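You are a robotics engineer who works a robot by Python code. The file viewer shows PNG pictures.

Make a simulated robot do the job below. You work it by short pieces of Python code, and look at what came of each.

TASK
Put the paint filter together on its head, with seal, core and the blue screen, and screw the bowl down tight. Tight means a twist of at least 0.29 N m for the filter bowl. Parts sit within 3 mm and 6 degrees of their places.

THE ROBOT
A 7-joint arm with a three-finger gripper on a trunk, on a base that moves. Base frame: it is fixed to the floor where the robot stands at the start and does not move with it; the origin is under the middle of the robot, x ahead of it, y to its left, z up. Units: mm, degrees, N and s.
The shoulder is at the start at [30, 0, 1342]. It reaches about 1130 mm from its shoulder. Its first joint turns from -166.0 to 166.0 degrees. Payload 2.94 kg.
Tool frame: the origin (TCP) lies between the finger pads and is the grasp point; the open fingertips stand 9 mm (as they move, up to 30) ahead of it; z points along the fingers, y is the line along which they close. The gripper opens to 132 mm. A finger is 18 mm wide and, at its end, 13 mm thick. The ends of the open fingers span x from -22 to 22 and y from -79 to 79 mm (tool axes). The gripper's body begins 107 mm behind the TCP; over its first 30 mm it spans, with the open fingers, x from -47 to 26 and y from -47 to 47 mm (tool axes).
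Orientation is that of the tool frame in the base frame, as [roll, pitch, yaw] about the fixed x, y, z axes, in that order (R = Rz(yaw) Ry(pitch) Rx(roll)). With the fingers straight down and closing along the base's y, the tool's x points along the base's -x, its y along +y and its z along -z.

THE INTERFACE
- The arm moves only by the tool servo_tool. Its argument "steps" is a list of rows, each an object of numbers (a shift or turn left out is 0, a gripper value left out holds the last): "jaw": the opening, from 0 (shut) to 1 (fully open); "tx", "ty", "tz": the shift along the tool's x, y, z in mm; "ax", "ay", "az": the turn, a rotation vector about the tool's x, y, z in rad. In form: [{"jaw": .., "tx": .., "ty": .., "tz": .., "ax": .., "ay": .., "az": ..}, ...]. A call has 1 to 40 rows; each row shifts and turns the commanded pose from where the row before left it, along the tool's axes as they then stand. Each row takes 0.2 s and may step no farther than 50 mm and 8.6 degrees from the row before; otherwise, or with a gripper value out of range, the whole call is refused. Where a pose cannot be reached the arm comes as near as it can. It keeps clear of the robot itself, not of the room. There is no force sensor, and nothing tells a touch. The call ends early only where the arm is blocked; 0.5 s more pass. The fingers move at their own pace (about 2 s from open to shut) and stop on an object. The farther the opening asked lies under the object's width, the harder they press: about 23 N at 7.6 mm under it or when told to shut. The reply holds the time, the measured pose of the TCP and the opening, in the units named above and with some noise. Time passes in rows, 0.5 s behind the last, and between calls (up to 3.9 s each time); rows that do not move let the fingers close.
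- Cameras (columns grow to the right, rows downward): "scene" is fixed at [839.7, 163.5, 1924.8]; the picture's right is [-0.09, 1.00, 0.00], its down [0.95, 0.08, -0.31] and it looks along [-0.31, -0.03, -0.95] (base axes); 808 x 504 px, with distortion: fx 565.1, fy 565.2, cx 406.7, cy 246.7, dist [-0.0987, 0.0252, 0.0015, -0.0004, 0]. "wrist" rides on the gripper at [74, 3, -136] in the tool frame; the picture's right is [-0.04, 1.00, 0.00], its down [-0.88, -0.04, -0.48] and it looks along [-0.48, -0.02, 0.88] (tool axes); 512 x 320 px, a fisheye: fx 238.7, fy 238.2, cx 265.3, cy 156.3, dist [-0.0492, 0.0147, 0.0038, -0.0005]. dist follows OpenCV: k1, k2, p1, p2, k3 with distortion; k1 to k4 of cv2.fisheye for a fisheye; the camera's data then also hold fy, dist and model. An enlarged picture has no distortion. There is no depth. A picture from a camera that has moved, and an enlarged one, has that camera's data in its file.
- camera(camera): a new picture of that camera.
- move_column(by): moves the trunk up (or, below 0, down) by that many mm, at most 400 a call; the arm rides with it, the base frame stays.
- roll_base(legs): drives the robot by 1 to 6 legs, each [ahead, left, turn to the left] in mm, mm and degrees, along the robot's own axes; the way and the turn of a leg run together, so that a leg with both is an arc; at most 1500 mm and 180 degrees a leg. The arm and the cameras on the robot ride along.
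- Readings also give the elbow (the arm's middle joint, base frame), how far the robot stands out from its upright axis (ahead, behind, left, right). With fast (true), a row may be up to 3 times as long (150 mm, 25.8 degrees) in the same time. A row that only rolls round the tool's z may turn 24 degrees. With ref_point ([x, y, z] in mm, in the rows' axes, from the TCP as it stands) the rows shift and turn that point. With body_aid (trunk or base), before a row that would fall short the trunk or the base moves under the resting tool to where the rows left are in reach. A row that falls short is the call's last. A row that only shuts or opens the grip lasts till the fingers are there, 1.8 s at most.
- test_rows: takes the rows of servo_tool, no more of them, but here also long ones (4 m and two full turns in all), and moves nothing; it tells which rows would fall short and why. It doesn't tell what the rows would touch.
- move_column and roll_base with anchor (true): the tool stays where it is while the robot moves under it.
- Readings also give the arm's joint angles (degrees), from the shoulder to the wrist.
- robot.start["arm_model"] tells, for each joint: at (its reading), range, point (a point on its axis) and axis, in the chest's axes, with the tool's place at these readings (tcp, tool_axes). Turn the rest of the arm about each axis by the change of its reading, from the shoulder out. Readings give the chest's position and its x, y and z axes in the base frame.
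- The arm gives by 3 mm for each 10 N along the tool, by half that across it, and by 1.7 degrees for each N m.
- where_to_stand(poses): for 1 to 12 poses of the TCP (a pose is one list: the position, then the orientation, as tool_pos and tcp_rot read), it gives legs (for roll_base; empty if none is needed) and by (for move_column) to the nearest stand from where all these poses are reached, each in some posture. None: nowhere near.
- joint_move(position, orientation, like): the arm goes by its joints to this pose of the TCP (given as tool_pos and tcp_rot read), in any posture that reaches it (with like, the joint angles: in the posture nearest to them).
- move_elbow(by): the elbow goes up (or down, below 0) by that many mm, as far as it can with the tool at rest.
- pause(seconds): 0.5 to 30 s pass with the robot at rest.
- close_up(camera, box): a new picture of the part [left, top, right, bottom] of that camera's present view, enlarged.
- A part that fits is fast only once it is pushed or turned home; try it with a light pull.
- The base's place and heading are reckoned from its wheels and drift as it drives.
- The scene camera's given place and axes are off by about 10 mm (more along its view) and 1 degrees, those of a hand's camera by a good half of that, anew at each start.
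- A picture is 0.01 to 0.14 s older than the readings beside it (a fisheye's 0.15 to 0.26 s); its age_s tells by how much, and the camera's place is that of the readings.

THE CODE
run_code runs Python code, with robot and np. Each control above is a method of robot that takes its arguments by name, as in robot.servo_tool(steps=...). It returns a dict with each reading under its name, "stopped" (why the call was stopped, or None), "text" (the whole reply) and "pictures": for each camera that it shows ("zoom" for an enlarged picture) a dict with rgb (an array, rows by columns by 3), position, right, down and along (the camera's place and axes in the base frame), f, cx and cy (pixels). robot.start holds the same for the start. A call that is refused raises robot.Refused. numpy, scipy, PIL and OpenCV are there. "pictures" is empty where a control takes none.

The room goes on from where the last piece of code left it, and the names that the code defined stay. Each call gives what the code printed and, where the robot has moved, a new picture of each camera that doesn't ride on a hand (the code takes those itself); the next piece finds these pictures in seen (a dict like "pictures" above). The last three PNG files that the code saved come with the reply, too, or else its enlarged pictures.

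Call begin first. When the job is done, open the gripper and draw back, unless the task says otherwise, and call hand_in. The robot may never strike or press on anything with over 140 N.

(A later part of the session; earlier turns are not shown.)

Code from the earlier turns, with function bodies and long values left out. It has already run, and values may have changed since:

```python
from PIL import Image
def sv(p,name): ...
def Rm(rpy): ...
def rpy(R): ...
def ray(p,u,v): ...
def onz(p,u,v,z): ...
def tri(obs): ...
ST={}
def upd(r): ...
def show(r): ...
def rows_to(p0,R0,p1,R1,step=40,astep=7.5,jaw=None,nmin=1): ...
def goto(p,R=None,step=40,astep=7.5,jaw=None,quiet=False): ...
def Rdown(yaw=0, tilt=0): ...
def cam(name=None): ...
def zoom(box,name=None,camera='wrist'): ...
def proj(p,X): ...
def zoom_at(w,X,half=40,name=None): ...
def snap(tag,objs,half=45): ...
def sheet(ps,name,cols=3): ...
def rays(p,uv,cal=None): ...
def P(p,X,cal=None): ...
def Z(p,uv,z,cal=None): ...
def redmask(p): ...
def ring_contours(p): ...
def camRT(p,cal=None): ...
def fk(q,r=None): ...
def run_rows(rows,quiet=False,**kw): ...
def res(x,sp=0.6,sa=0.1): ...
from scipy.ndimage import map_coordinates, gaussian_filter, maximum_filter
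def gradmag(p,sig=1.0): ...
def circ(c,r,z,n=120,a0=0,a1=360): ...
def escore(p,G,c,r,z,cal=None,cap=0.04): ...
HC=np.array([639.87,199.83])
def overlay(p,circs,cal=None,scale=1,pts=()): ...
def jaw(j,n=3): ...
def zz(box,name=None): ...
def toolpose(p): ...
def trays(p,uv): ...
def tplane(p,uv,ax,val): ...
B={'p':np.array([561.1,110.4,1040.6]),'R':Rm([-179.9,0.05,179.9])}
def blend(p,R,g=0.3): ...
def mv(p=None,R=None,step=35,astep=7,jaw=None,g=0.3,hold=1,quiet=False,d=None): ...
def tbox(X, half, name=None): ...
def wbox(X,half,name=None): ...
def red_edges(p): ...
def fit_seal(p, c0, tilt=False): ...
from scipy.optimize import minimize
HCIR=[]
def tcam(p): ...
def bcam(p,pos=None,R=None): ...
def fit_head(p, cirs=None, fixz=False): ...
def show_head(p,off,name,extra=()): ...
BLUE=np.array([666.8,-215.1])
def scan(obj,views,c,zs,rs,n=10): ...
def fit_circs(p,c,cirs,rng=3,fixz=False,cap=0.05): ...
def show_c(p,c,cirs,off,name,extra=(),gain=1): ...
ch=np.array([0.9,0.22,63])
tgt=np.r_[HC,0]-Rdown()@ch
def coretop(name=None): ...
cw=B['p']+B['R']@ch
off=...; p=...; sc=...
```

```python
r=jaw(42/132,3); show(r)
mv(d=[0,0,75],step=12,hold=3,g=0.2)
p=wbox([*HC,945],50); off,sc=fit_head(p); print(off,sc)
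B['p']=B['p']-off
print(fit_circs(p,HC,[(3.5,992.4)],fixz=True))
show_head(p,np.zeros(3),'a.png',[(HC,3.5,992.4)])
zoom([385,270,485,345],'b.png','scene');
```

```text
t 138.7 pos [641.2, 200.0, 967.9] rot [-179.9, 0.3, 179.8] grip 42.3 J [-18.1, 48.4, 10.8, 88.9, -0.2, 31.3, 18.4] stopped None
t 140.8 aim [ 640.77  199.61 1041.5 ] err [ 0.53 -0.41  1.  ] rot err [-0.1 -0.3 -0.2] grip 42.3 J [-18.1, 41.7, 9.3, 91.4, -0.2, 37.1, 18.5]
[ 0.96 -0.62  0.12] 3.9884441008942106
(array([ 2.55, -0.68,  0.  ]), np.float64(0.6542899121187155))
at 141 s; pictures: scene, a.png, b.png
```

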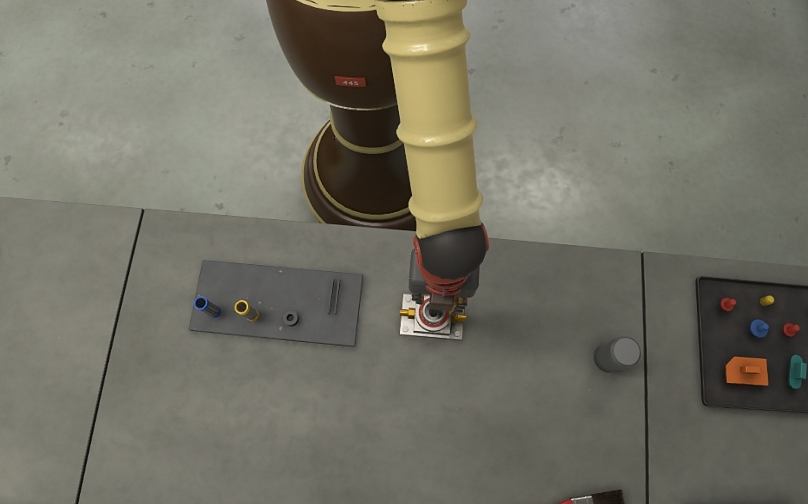

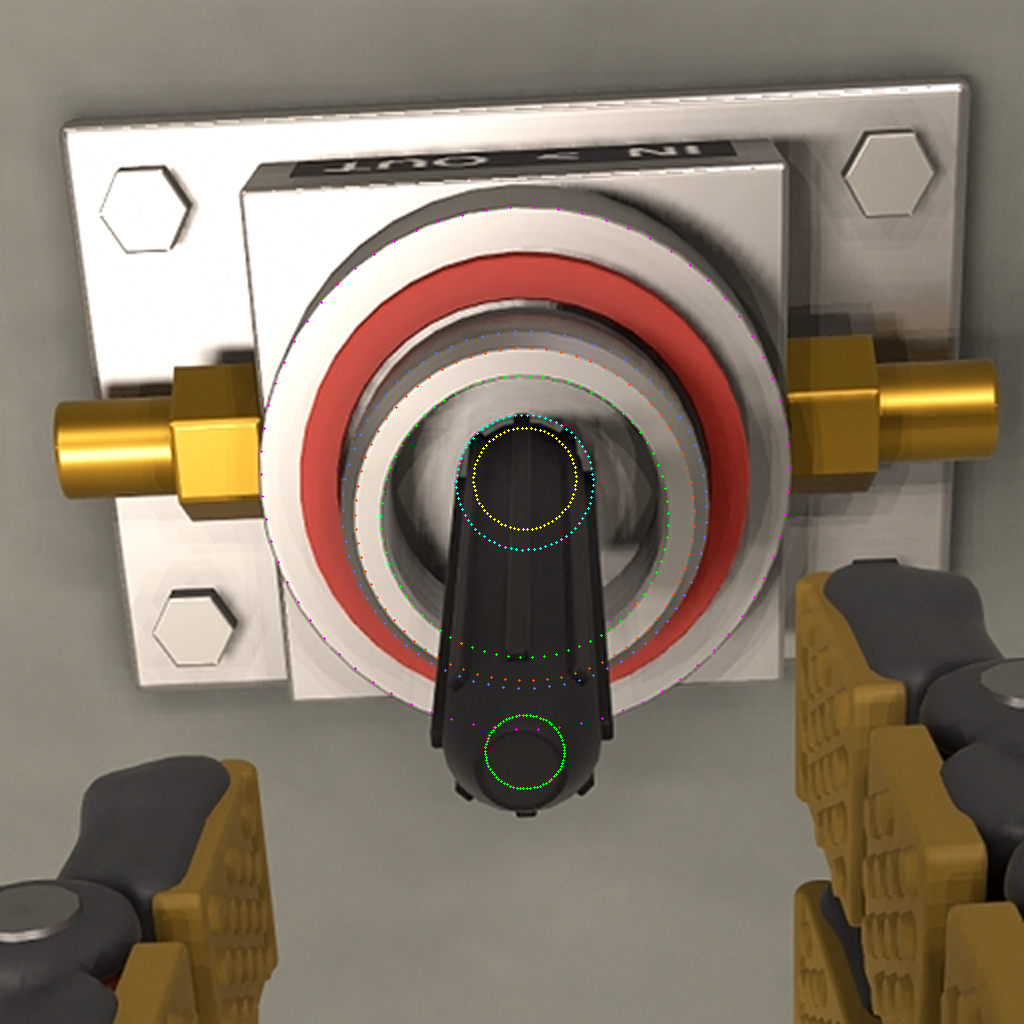

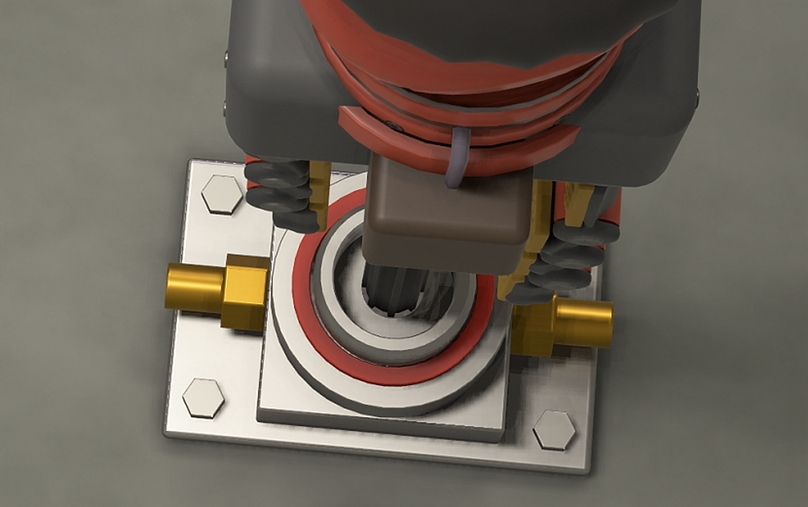

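```python
pA=bcam(p)
mv([600,130,1050],Rdown(),hold=3,jaw=70/132)
p=wbox([*HC,950],55); off,sc=fit_head(p); print(off,sc); B['p']=B['p']-off; pB=bcam(p)
show_head(p,np.zeros(3),'a.png',[(HC+[1.2,0],3.5,992.4)])
mv([*BLUE,1050],Rdown(),jaw=44/132)
mv([*BLUE,990],Rdown(),step=15,hold=3)
BC=[(9,946.3),(10.3,947.8),(12,947.8),(12,937.8)]
p=wbox([*BLUE,915],45); print(fit_circs(p,BLUE,BC,fixz=True),fit_circs(p,BLUE,BC),fit_circs(p,BLUE,[(12,868),(12,878)],fixz=True)); off,_=fit_circs(p,BLUE,BC,fixz=True); show_c(p,BLUE,BC+[(12,868),(12,878)],off,'b.png')
```

```text
t 142.1 aim [ 600.  130. 1050.] err [ 0.2 -0.3  0.5] rot err [-0.1 -0.2 -0.2] grip 70.2 J [-12.8, 34.5, 12.3, 100.4, -0.2, 32.3, 13.1]
[-1.09 -0.46  1.79] 2.348020428089593
t 145.7 aim [ 666.8 -215.1 1050. ] err [ 0.7 -1.7  1.3] rot err [ 0.2 -0.1 -0.1] grip 44.6 J [18.9, 43.5, 10.0, 84.5, 0.3, 41.7, -19.0]
t 147.3 aim [ 666.8 -215.1  990. ] err [1.4 0.1 1. ] rot err [0.3 0.  0.4] grip 44.6 J [18.8, 48.2, 11.9, 82.2, 0.4, 37.5, -19.5]
(array([-0.01, -0.06,  0.  ]), np.float64(2.221324508652757)) (array([-0.59, -0.05,  1.28]), np.float64(2.2710269885935688)) (array([-1.56,  0.04,  0.  ]), np.float64(0.9380700180928672))
at 147 s; pictures: scene, a.png, b.png
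```

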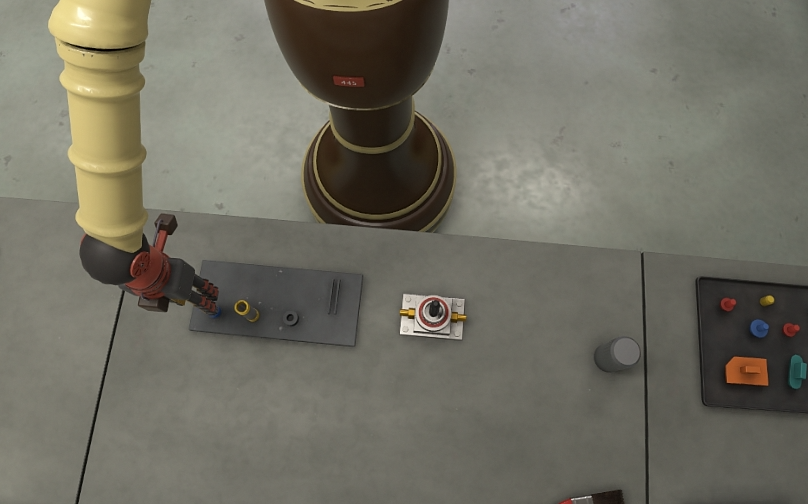

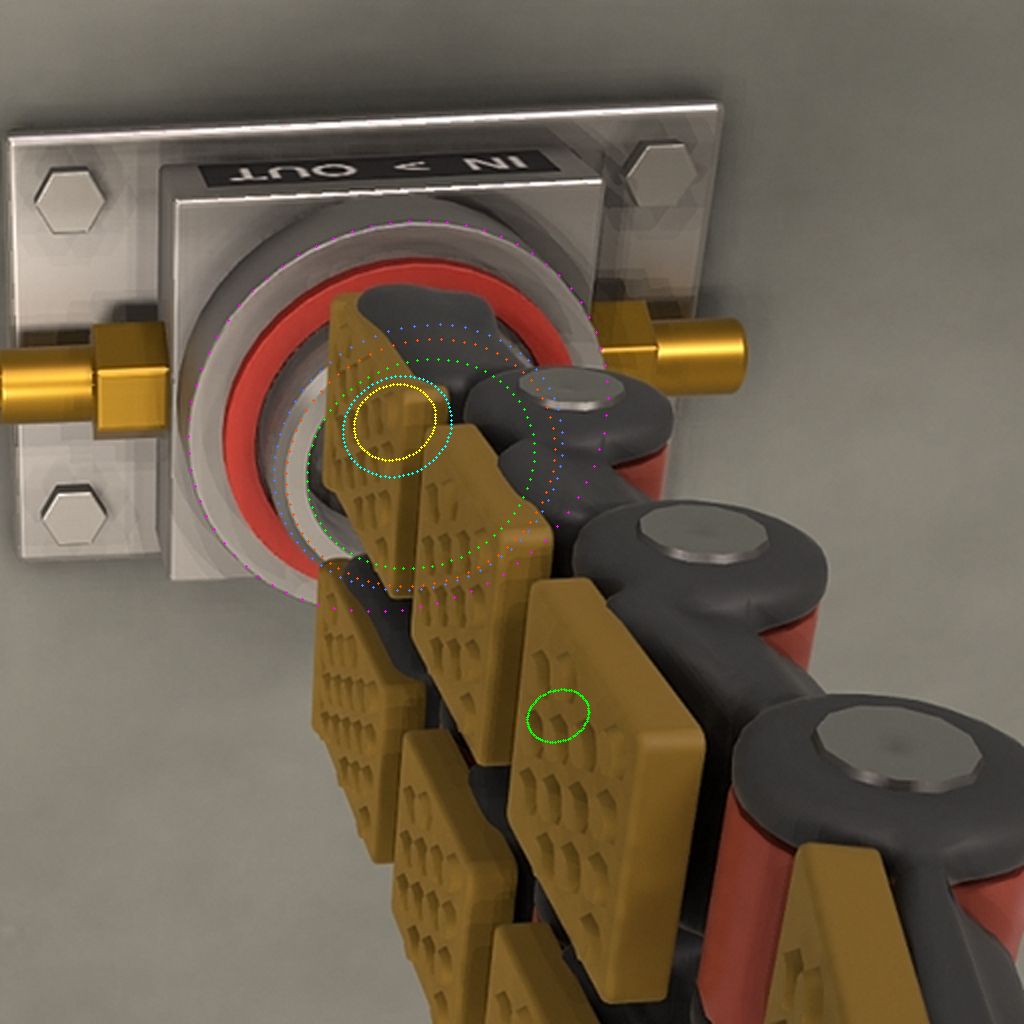

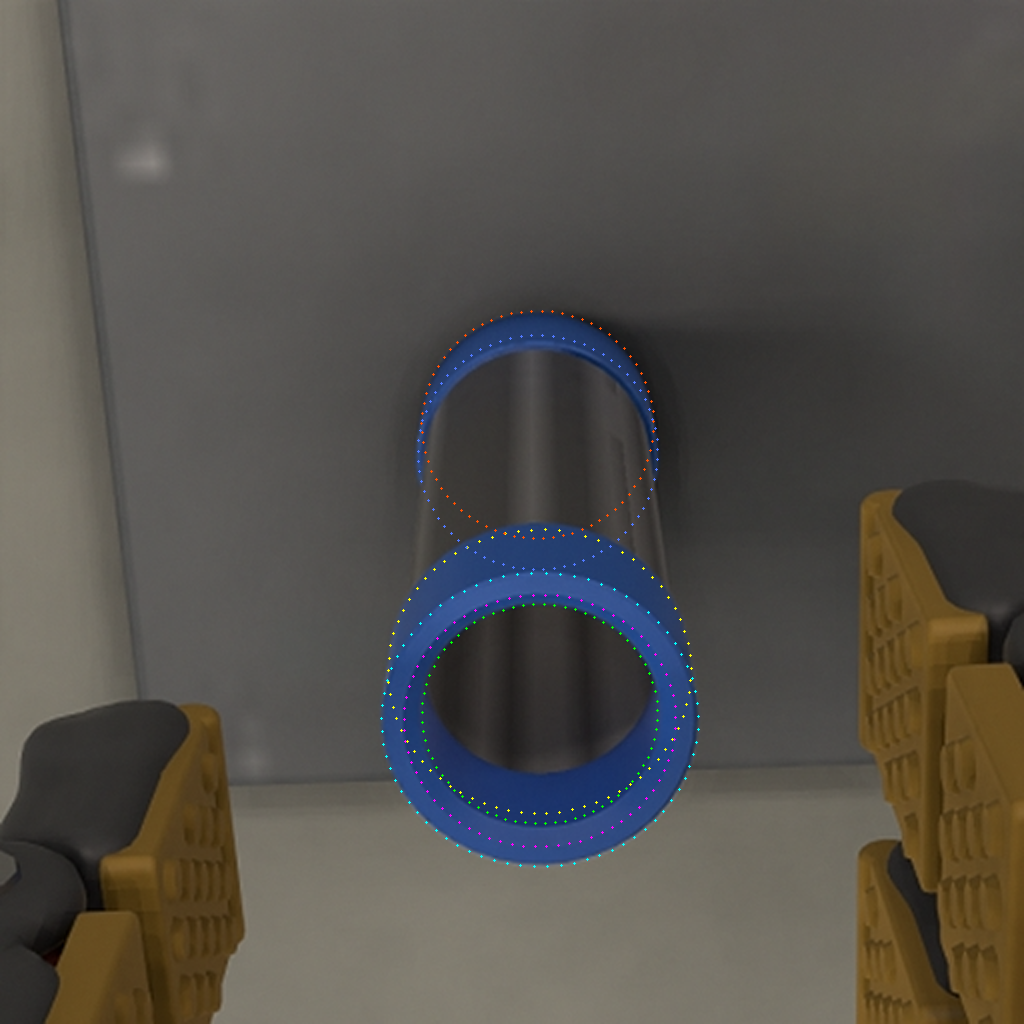

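```python
zs1=zoom([385,270,485,345],'c.png','scene');
mv([BLUE[0]-0.3,BLUE[1],935],Rdown(),step=10,hold=2,g=0.1)
p=tbox([0,0,20],62); off,_=fit_circs(p,BLUE,BC,fixz=True); print(off,fit_circs(p,BLUE,BC)); show_c(p,BLUE,BC+[(12,868),(12,878)],off,'a.png')
```

```text
t 149.1 aim [ 666.5 -215.1  935. ] err [ 1.1  0.3 -0.1] rot err [0.3 0.  0.4] grip 44.6 J [18.8, 53.0, 13.4, 79.4, 0.4, 34.0, -19.5]
[-0.67 -0.41  0.  ] (array([-1.3 , -0.36,  0.98]), np.float64(2.443294172582417))
at 149 s; pictures: scene, c.png, a.png
```

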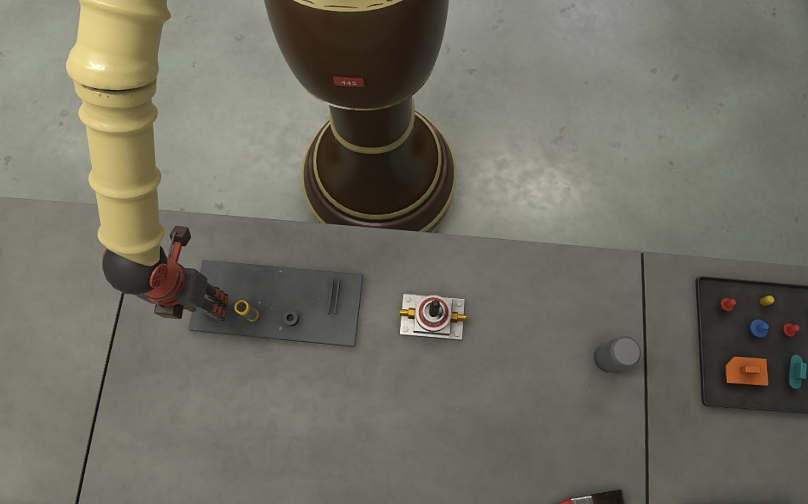

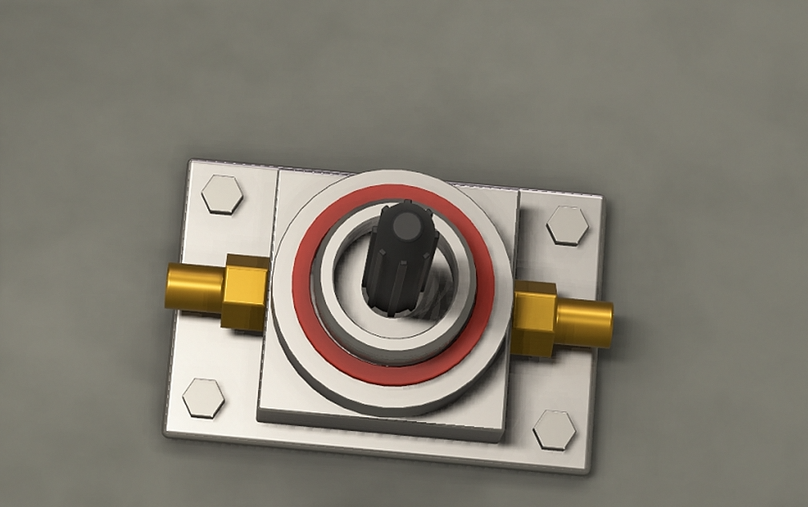

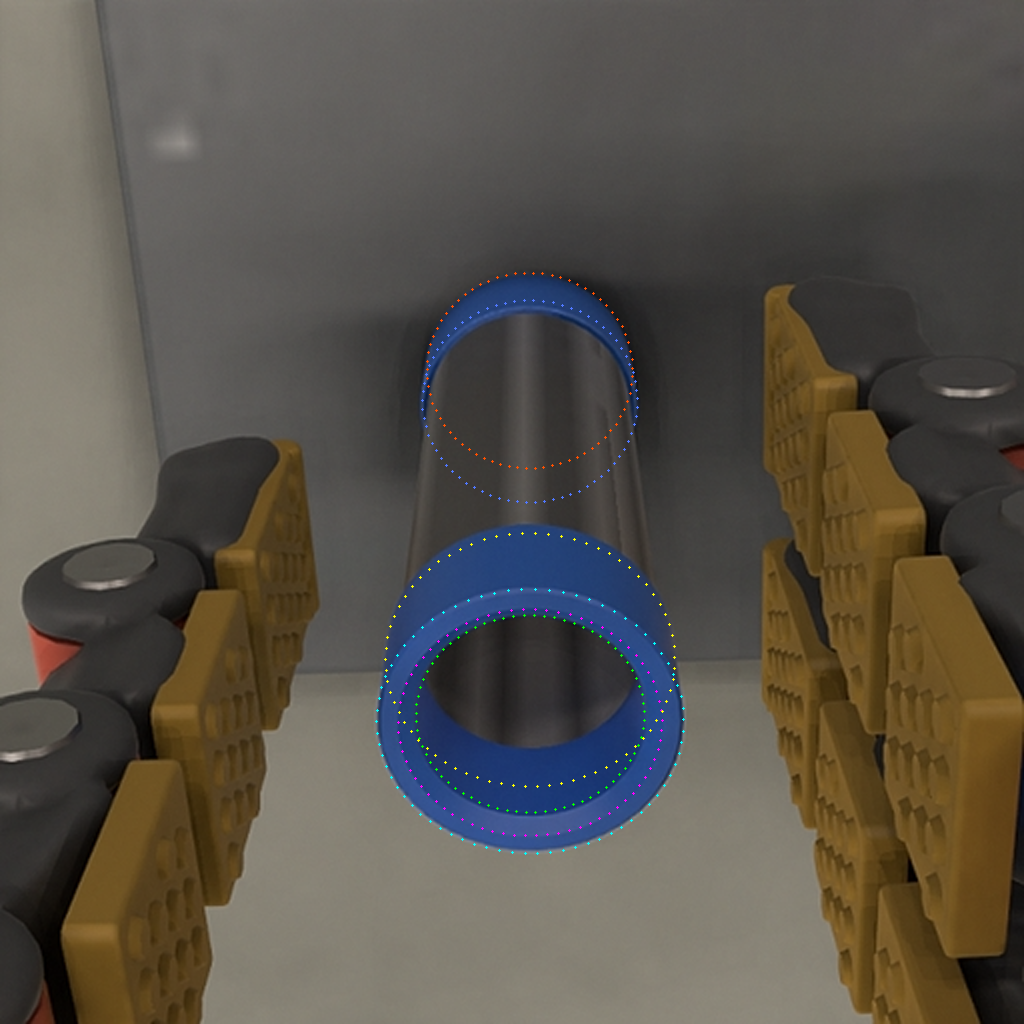

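```python
mv(d=[-0.3,-0.6,0],g=0,jaw=30/132,hold=2)
r=jaw(19/132,4); show(r)
p=tbox([0,0,20],62); show_c(p,BLUE,BC+[(12,868),(12,878)],np.zeros(3),'a.png')
mv(d=[0,0,24],step=3,g=0.1)
mv(d=[0,0,26],step=8,g=0.1,hold=2)
p=tbox([0,0,20],62); ps1=p
Image.fromarray(overlay(tcam(p),[((0.5,0.2),12,-12.8),((0.5,0.2),10.3,-12.8),((0.5,0.2),12,67),((0.5,0.2),12,56)],scale=2)).save('b.png')
```

```text
t 150.2 aim [ 666.31 -215.67  934.99] err [1.39 0.57 0.01] rot err [-0.03  0.1   0.06] grip 30.5 J [18.7, 53.0, 13.4, 79.4, 0.0, 34.0, -18.8]
t 151.8 pos [666.9, -215.3, 935.3] rot [179.9, -0.2, -179.9] grip 23.5 J [18.8, 53.0, 13.4, 79.4, 0.1, 34.2, -19.0] stopped None
t 153.7 aim [ 666.31 -215.67  958.99] err [ 0.39 -0.03 -0.89] rot err [0.07 0.2  0.06] grip 23.5 J [18.8, 50.8, 13.1, 80.5, 0.1, 35.6, -18.9]
t 155.0 aim [ 666.35 -215.67  984.9 ] err [ 0.75 -0.83 -0.6 ] rot err [0.06 0.18 0.05] grip 23.5 J [18.8, 48.4, 12.7, 81.5, 0.1, 37.3, -19.0]
at 155 s; pictures: scene, a.png, b.png
```

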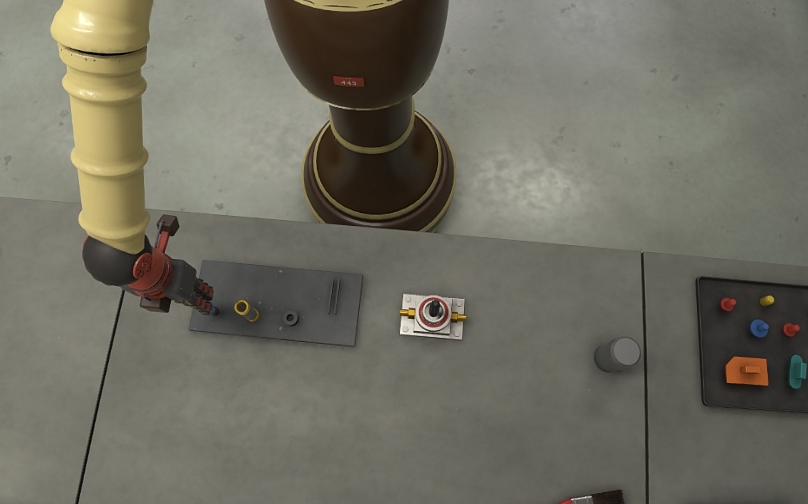

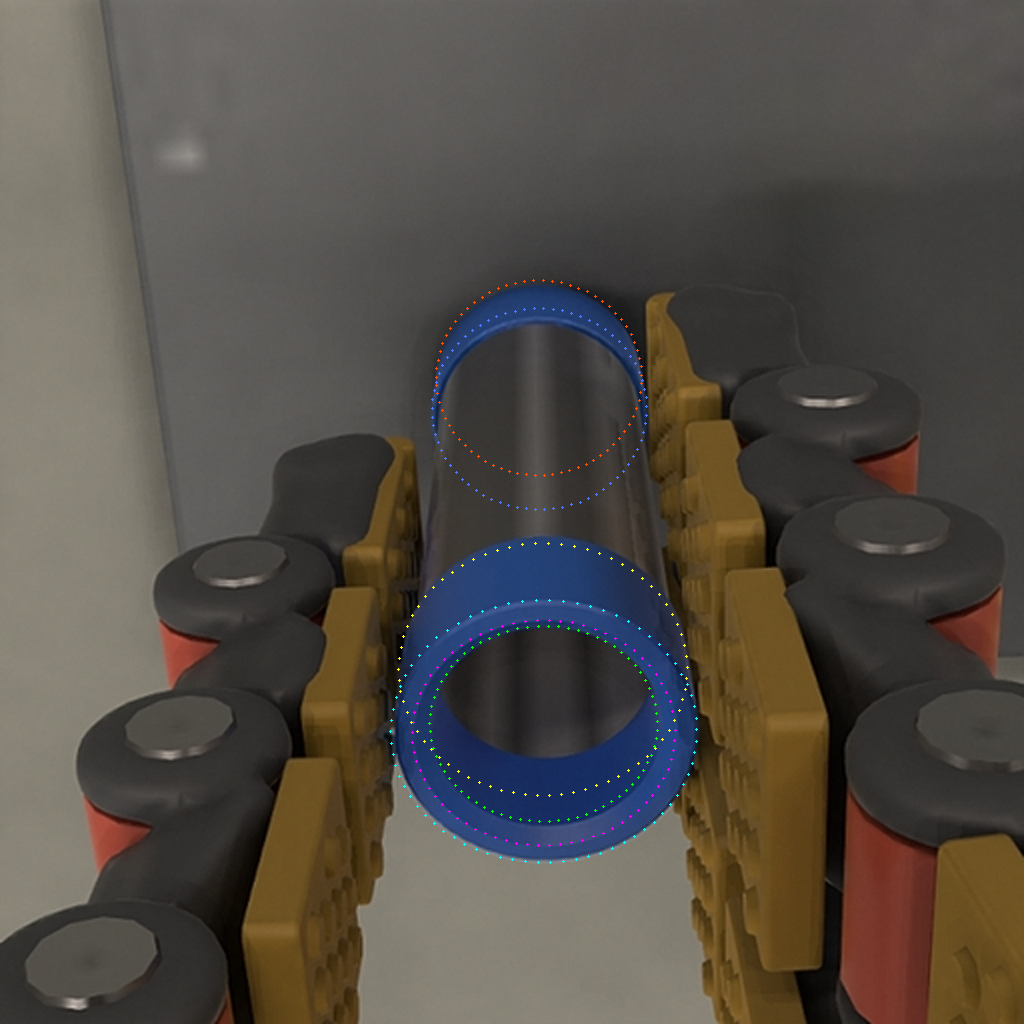

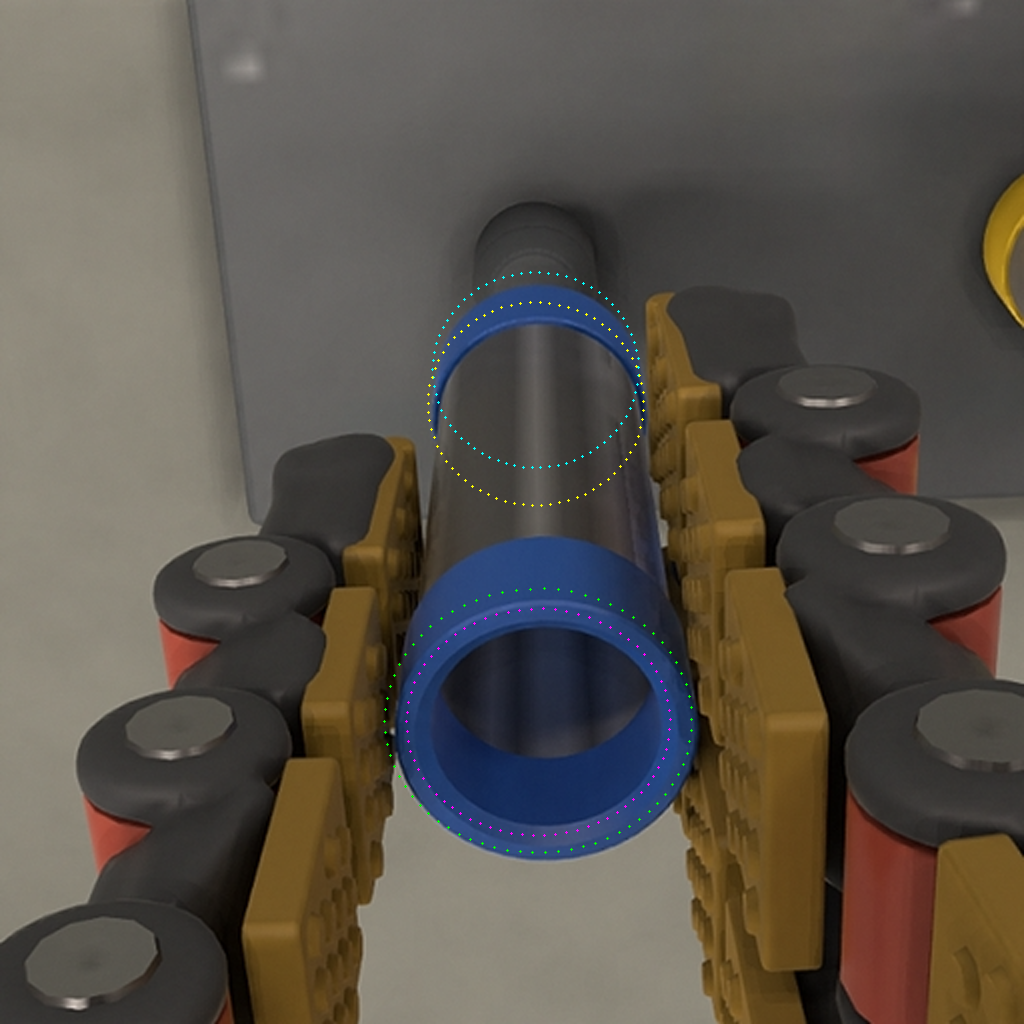

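```python
def escore_arc(p,G,c,r,z,a0,a1,cap=0.04):
    X=circ(c,r,z,60,a0,a1); uv=P(p,X); t=np.gradient(uv,axis=0); n=np.c_[t[:,1],-t[:,0]]; n/=np.linalg.norm(n,axis=1,keepdims=True)
    gx=map_coordinates(G[0],[uv[:,1],uv[:,0]],order=1); gy=map_coordinates(G[1],[uv[:,1],uv[:,0]],order=1)
    return np.mean(np.tanh(np.abs(gx*n[:,0]+gy*n[:,1])/cap))
def bluegrad(p,sig=1.2):
    im=p['rgb'].astype(float); g=gaussian_filter(np.clip((im[...,2]-im[...,0])/(im[...,2]+15),0,0.5),sig); gy,gx=np.gradient(g); return gx,gy
def screen_in_hand(p,zt=-12.8,R=11.8):
    q=tcam(p); G=bluegrad(p); out=[]
    for z,a0,a1 in ((zt+80,-75,75),(zt,110,250)):
        f=lambda x:-escore_arc(q,G,x,R,z,a0,a1,0.12)
        c=min(([a,b] for a in np.arange(-2.5,1.6,.25) for b in np.arange(-1,2,.25)),key=f)
        s=minimize(f,c,method='Nelder-Mead',options=dict(initial_simplex=np.array([c,[c[0]+.2,c[1]],[c[0],c[1]+.2]]))); out.append(np.r_[s.x,z])
    return out
mv(d=[0,0,100],step=20)
p=tbox([0,0,25],50); sb,st_=screen_in_hand(p); print(sb,st_)
Image.fromarray(overlay(tcam(p),[(sb,11.8,sb[2]),(st_,11.8,st_[2]),(st_,10.3,st_[2])],scale=2)).save('a.png')
mv([HC[0]-20,HC[1],1085],Rdown(),step=25,hold=3)
p=tbox([-10,0,110],45); off,sc=fit_head(p); print(off,sc,fit_head(p,fixz=True))
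show_head(p,off,'b.png',[(HC+off[:2]+[1.2,0],3.5,992.4+off[2])])
```

```text
t 157.0 aim [ 666.42 -215.76 1084.84] err [1.18 0.16 0.26] rot err [0.06 0.16 0.05] grip 23.5 J [18.8, 40.3, 10.4, 84.0, 0.1, 45.2, -18.9]
[-0.82  0.5  67.2 ] [ -0.51   0.77 -12.8 ]
t 162.0 aim [ 619.87  199.83 1085.  ] err [ 0.53 -0.83  0.1 ] rot err [ 0.  -0.1  0.1] grip 23.5 J [-18.6, 33.4, 15.6, 91.3, -0.1, 39.2, 18.5]
[ 0.52 -0.43 -0.22] 3.460302819537868 (array([ 0.47, -0.43,  0.  ]), np.float64(3.459565358626728))
at 162 s; pictures: scene, a.png, b.png
```

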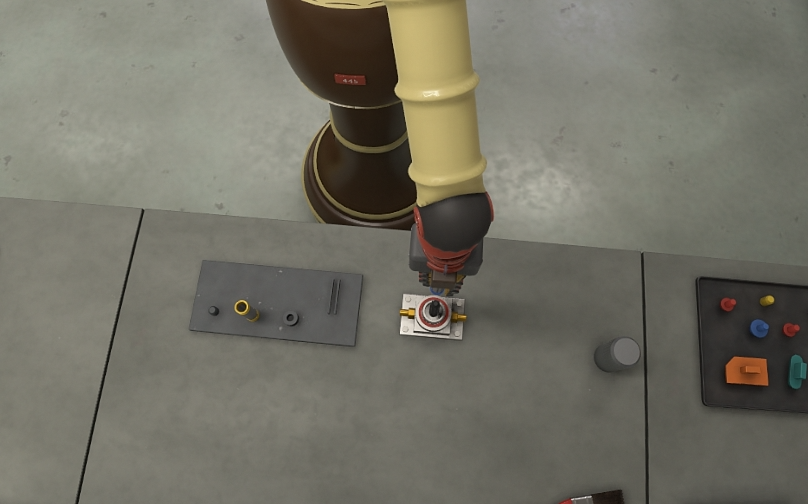

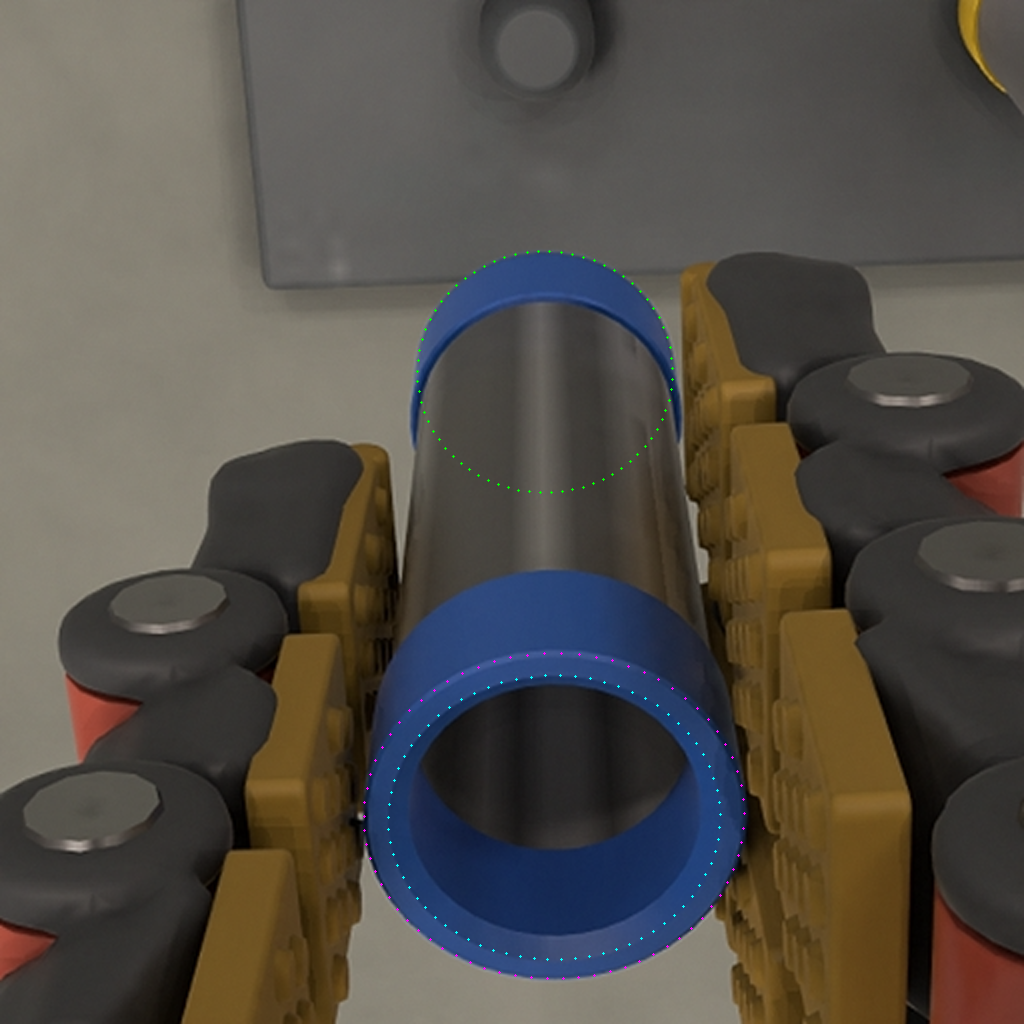

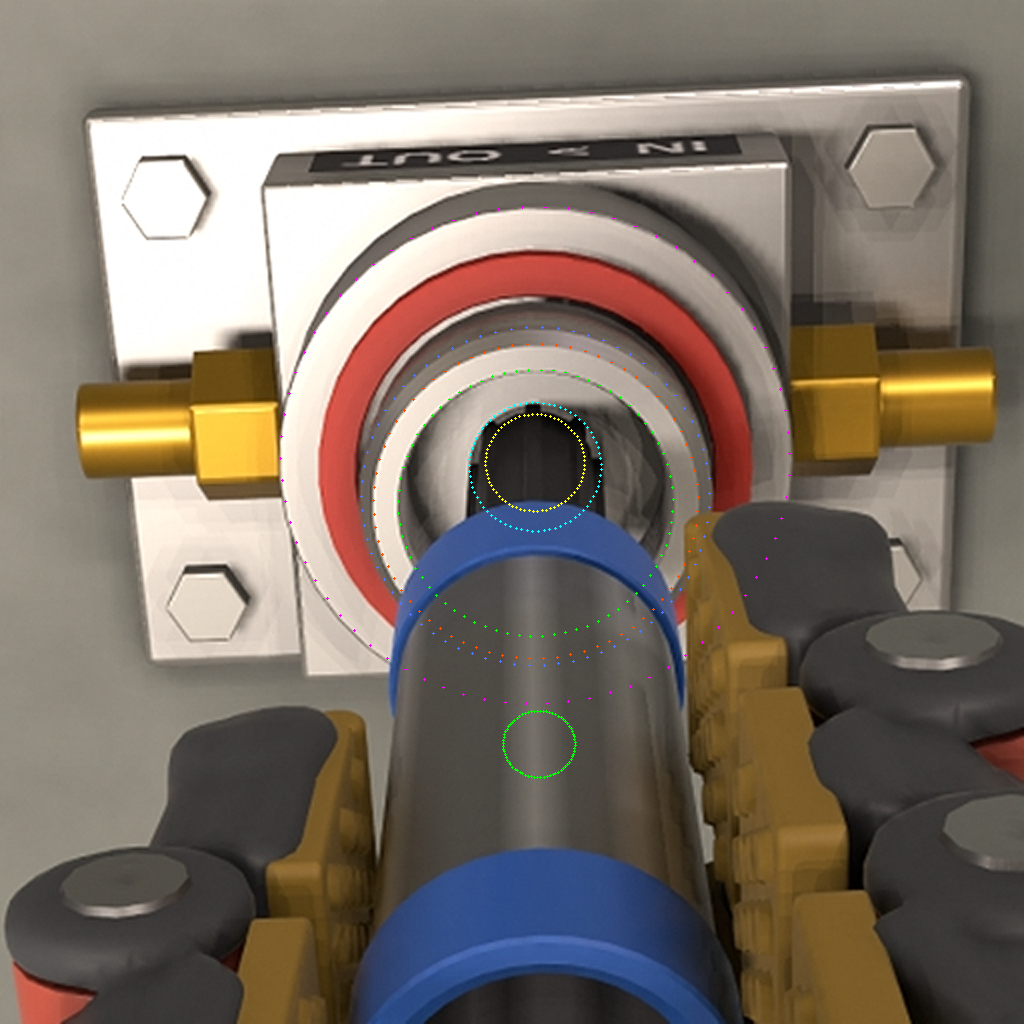

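```python
B['p']=B['p']-off
mv([HC[0]+25,HC[1],1075],Rdown(),step=15,hold=3,g=0)
p=wbox([*HC,960],42); off,sc=fit_head(p); print(off,sc); B['p']=B['p']-off; pB=bcam(p)
show_head(p,np.zeros(3),'a.png',[(HC+[1.2,0],3.5,992.4),(HC+[1.1,0],8.2,983)])
```

```text
t 163.5 aim [ 664.87  199.83 1075.  ] err [-0.47 -1.53  0.  ] rot err [-0.1 -0.2  0.1] grip 23.5 J [-17.3, 39.0, 13.9, 84.2, -0.1, 42.5, 17.3]
[1.09 1.82 0.39] 4.033463890755182
at 164 s; pictures: scene, a.png
```

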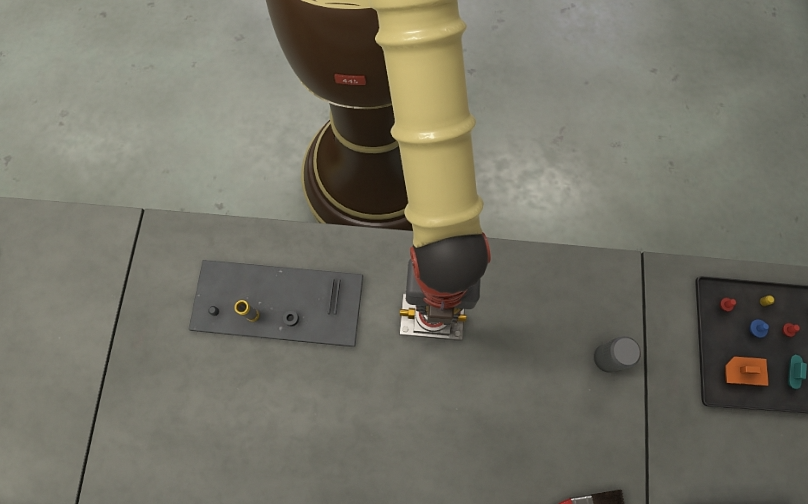

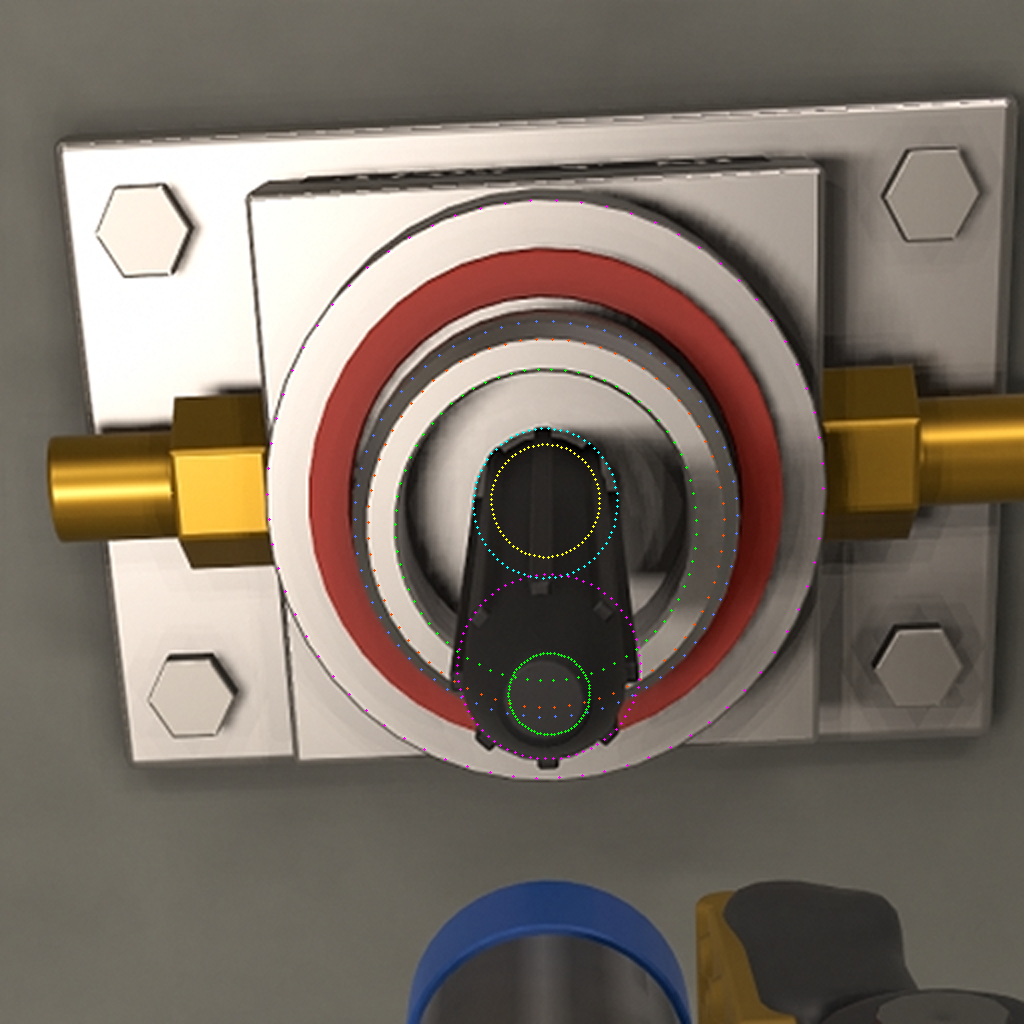

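```python
def align(c_tool,xy,z,step=4,fit=True,box=None,half=45,gain=1.0,name=None,useZ=True):
    t=np.r_[xy,0]-Rdown()@c_tool
    mv([t[0],t[1],z],Rdown(),step=step,hold=2,g=0,quiet=True)
    p=wbox([*HC,912],half) if box is None else tbox(box,half)
    off,sc=fit_head(p); print('z',z,'read',ST['p']-B['p'],'off',off,'score %.2f'%sc,'rot',rpy(ST['R']),'grip',ST['r']['grip_width'])
    if name: show_head(p,off,name)
    B['p']=B['p']-gain*np.r_[off[:2],off[2] if useZ else 0]
    return p,off
p,off=align(sb,HC+[1.2,-0.2],1070,step=8)
p,off=align(sb,HC+[1.2,-0.2],1058,step=3,useZ=False,gain=0.8)
p,off=align(sb,HC+[1.0,-0.2],1044,step=2,useZ=False,gain=0.7,name='a.png')
p=tbox([0,0,25],50,'b.png'); print(screen_in_hand(p))
```

```text
z 1070 read [ 2.35 -0.23 -0.8 ] off [-0.69  0.13 -0.06] score 4.04 rot [-179.9    0.1 -179.9] grip 23.5
z 1058 read [ 1.35 -0.63 -0.7 ] off [-0.73  0.05  0.56] score 3.86 rot [-179.9    0.1 -179.9] grip 23.5
z 1044 read [ 1.15  0.47 -0.8 ] off [-0.1  -0.02  0.69] score 3.59 rot [-180.     0.2 -179.9] grip 23.5
[array([-0.77,  0.49, 67.2 ]), array([ -0.53,   0.77, -12.8 ])]
at 169 s; pictures: scene, a.png, b.png
```

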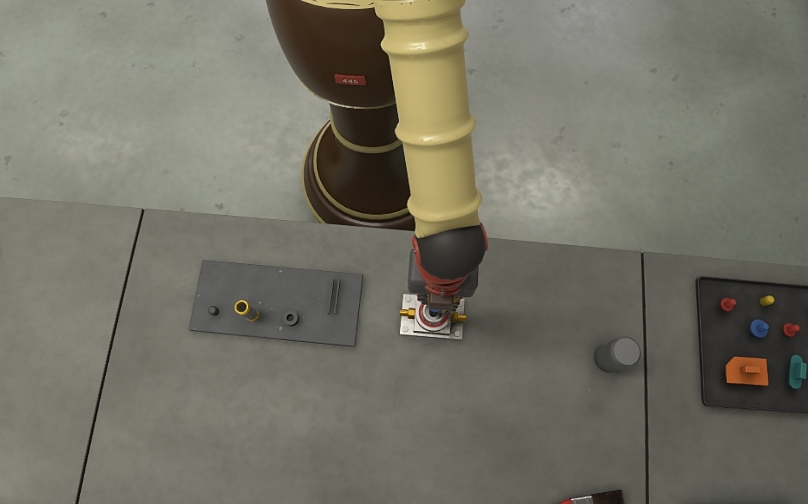

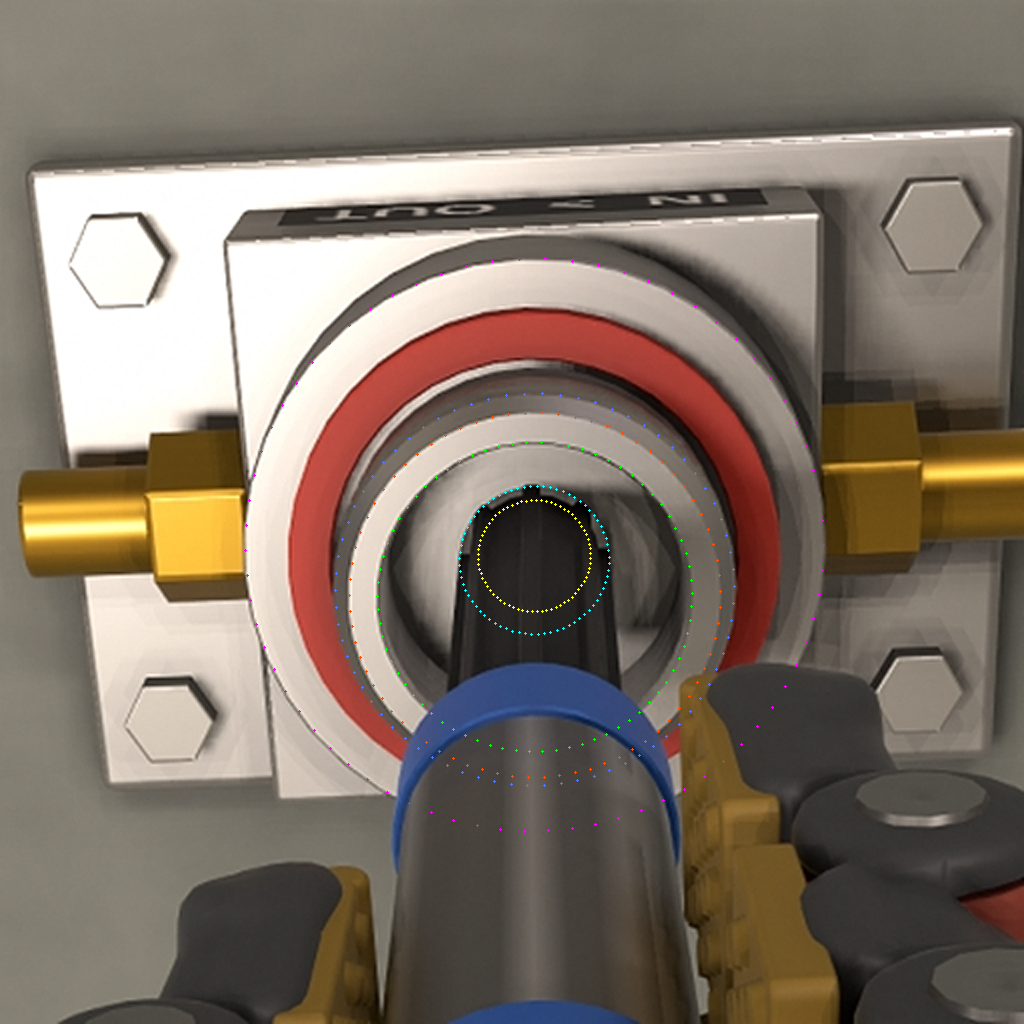

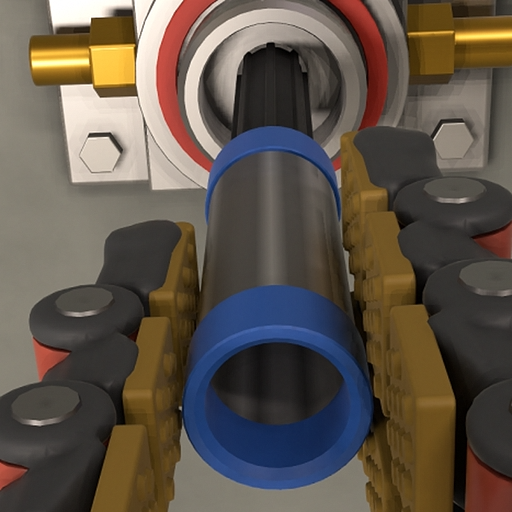

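```python
for z,dx in ((1022,0.7),(1000,0.4),(982,0.2),(974,0.1)):
    p,off=align(sb,HC+[dx,-0.1],z,step=3,useZ=False,gain=0.6,name='a.png')
    if off[2]<-2.5: print('resistance'); break
p=tbox([0,0,25],50,'b.png'); print(screen_in_hand(p))
```

```text
z 1022 read [ 1.65  1.17 -1.  ] off [-0.58 -0.43  0.57] score 3.39 rot [-179.9    0.1 -179.9] grip 23.5
z 1000 read [ 1.25  0.77 -0.7 ] off [ 0.42 -0.5   0.68] score 2.79 rot [-179.9    0.2 -179.9] grip 23.5
z 982 read [ 1.55 -0.03 -0.8 ] off [-2.17  0.05 -2.87] score 1.99 rot [-179.9    0.1 -179.9] grip 23.5
resistance
[array([-1.  ,  0.49, 67.2 ]), array([ -0.52,   0.77, -12.8 ])]
at 175 s; pictures: scene, a.png, b.png
```

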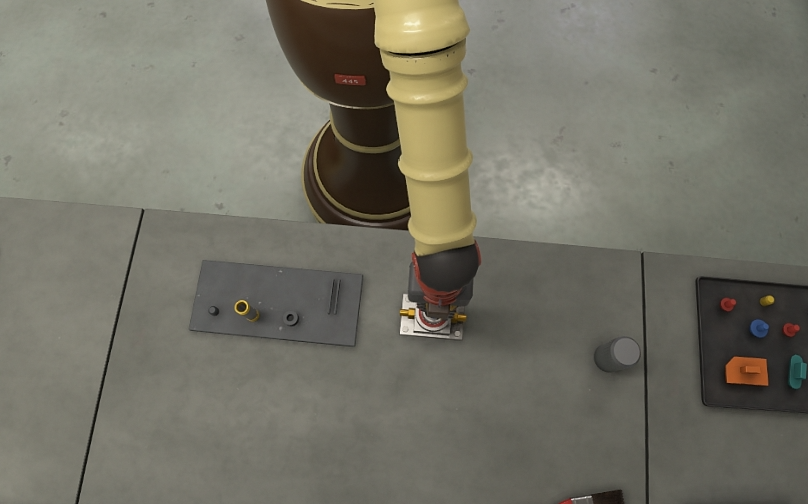

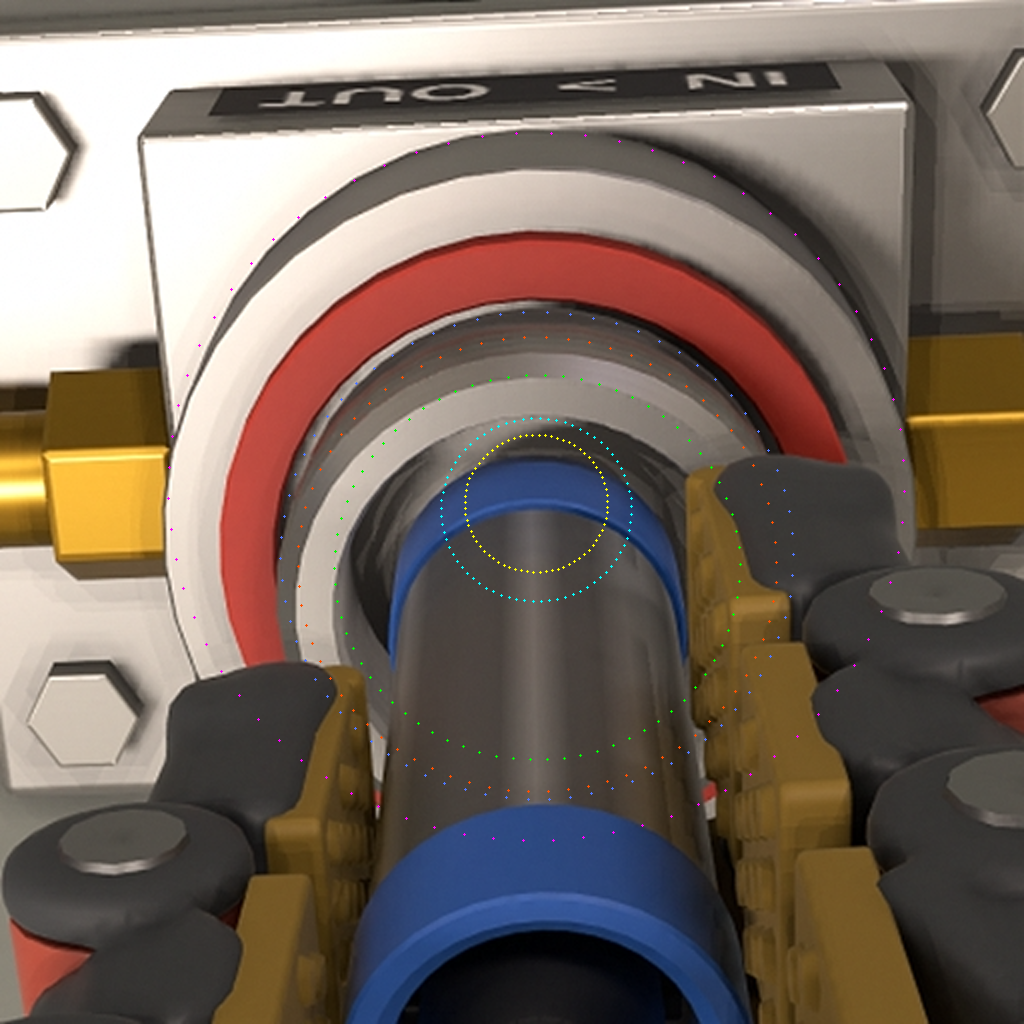

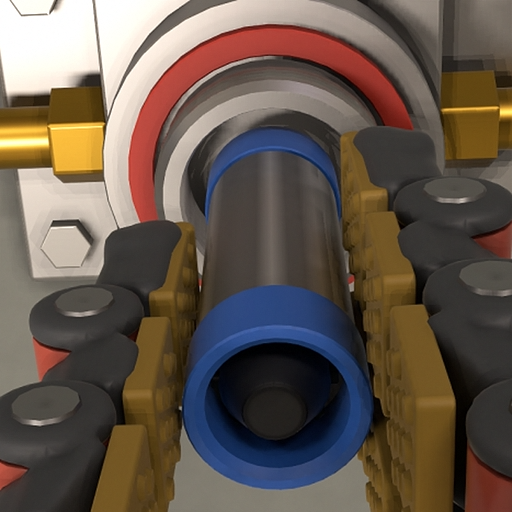

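```python
B['p']=B['p']+0.6*np.r_[off[:2],0]
def fit_head(p,cirs=None,fixz=False,span=95):
    q=bcam(p); G=gradmag(p,1.3)
    ac=np.degrees(np.arctan2(*(q['position'][:2]-HC)[::-1]))
    cirs=cirs or [HCIR[0],HCIR[1],HCIR[1],HCIR[4],HCIR[5],(27.5,904.0)]
    f=lambda x:-sum(escore_arc(q,G,HC+x[:2],r,z+(0 if fixz else x[2]),ac-span,ac+span,cap=0.05) for r,z in cirs)
    cs=sorted([np.array([a,b,cc]) for a in np.arange(-3,3.1,.4) for b in np.arange(-2,2.1,.8) for cc in ((0,) if fixz else (-3,0))],key=f)[:4]
    s=min((minimize(f,c,method='Nelder-Mead',options=dict(initial_simplex=np.vstack([c,c+np.eye(3)*0.4]),xatol=0.02,fatol=1e-4)) for c in cs),key=lambda s:s.fun)
    b=s.x
    if fixz: b[2]=0
    return b,-s.fun
p=wbox([*HC,912],45); off,sc=fit_head(p); print(off,sc)
for z in (974,971):
    p,off=align(sb,HC+[0.1,-0.1],z,step=2,useZ=False,gain=0.5,name='a.png')
p=tbox([0,0,25],50,'b.png'); print(screen_in_hand(p))
```

```text
[-0.43  0.21  2.63] 4.702341771305974
z 974 read [ 0.75  0.67 -2.1 ] off [-0.2  -0.69  2.74] score 4.65 rot [-179.9    0.1 -179.9] grip 23.5
z 971 read [ 1.15 -0.73  0.5 ] off [0.19 0.24 0.27] score 4.67 rot [-180.     0.2 -179.9] grip 23.5
[array([-4.35,  1.28, 67.2 ]), array([ -0.77,   0.63, -12.8 ])]
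at 177 s; pictures: scene, a.png, b.png
```

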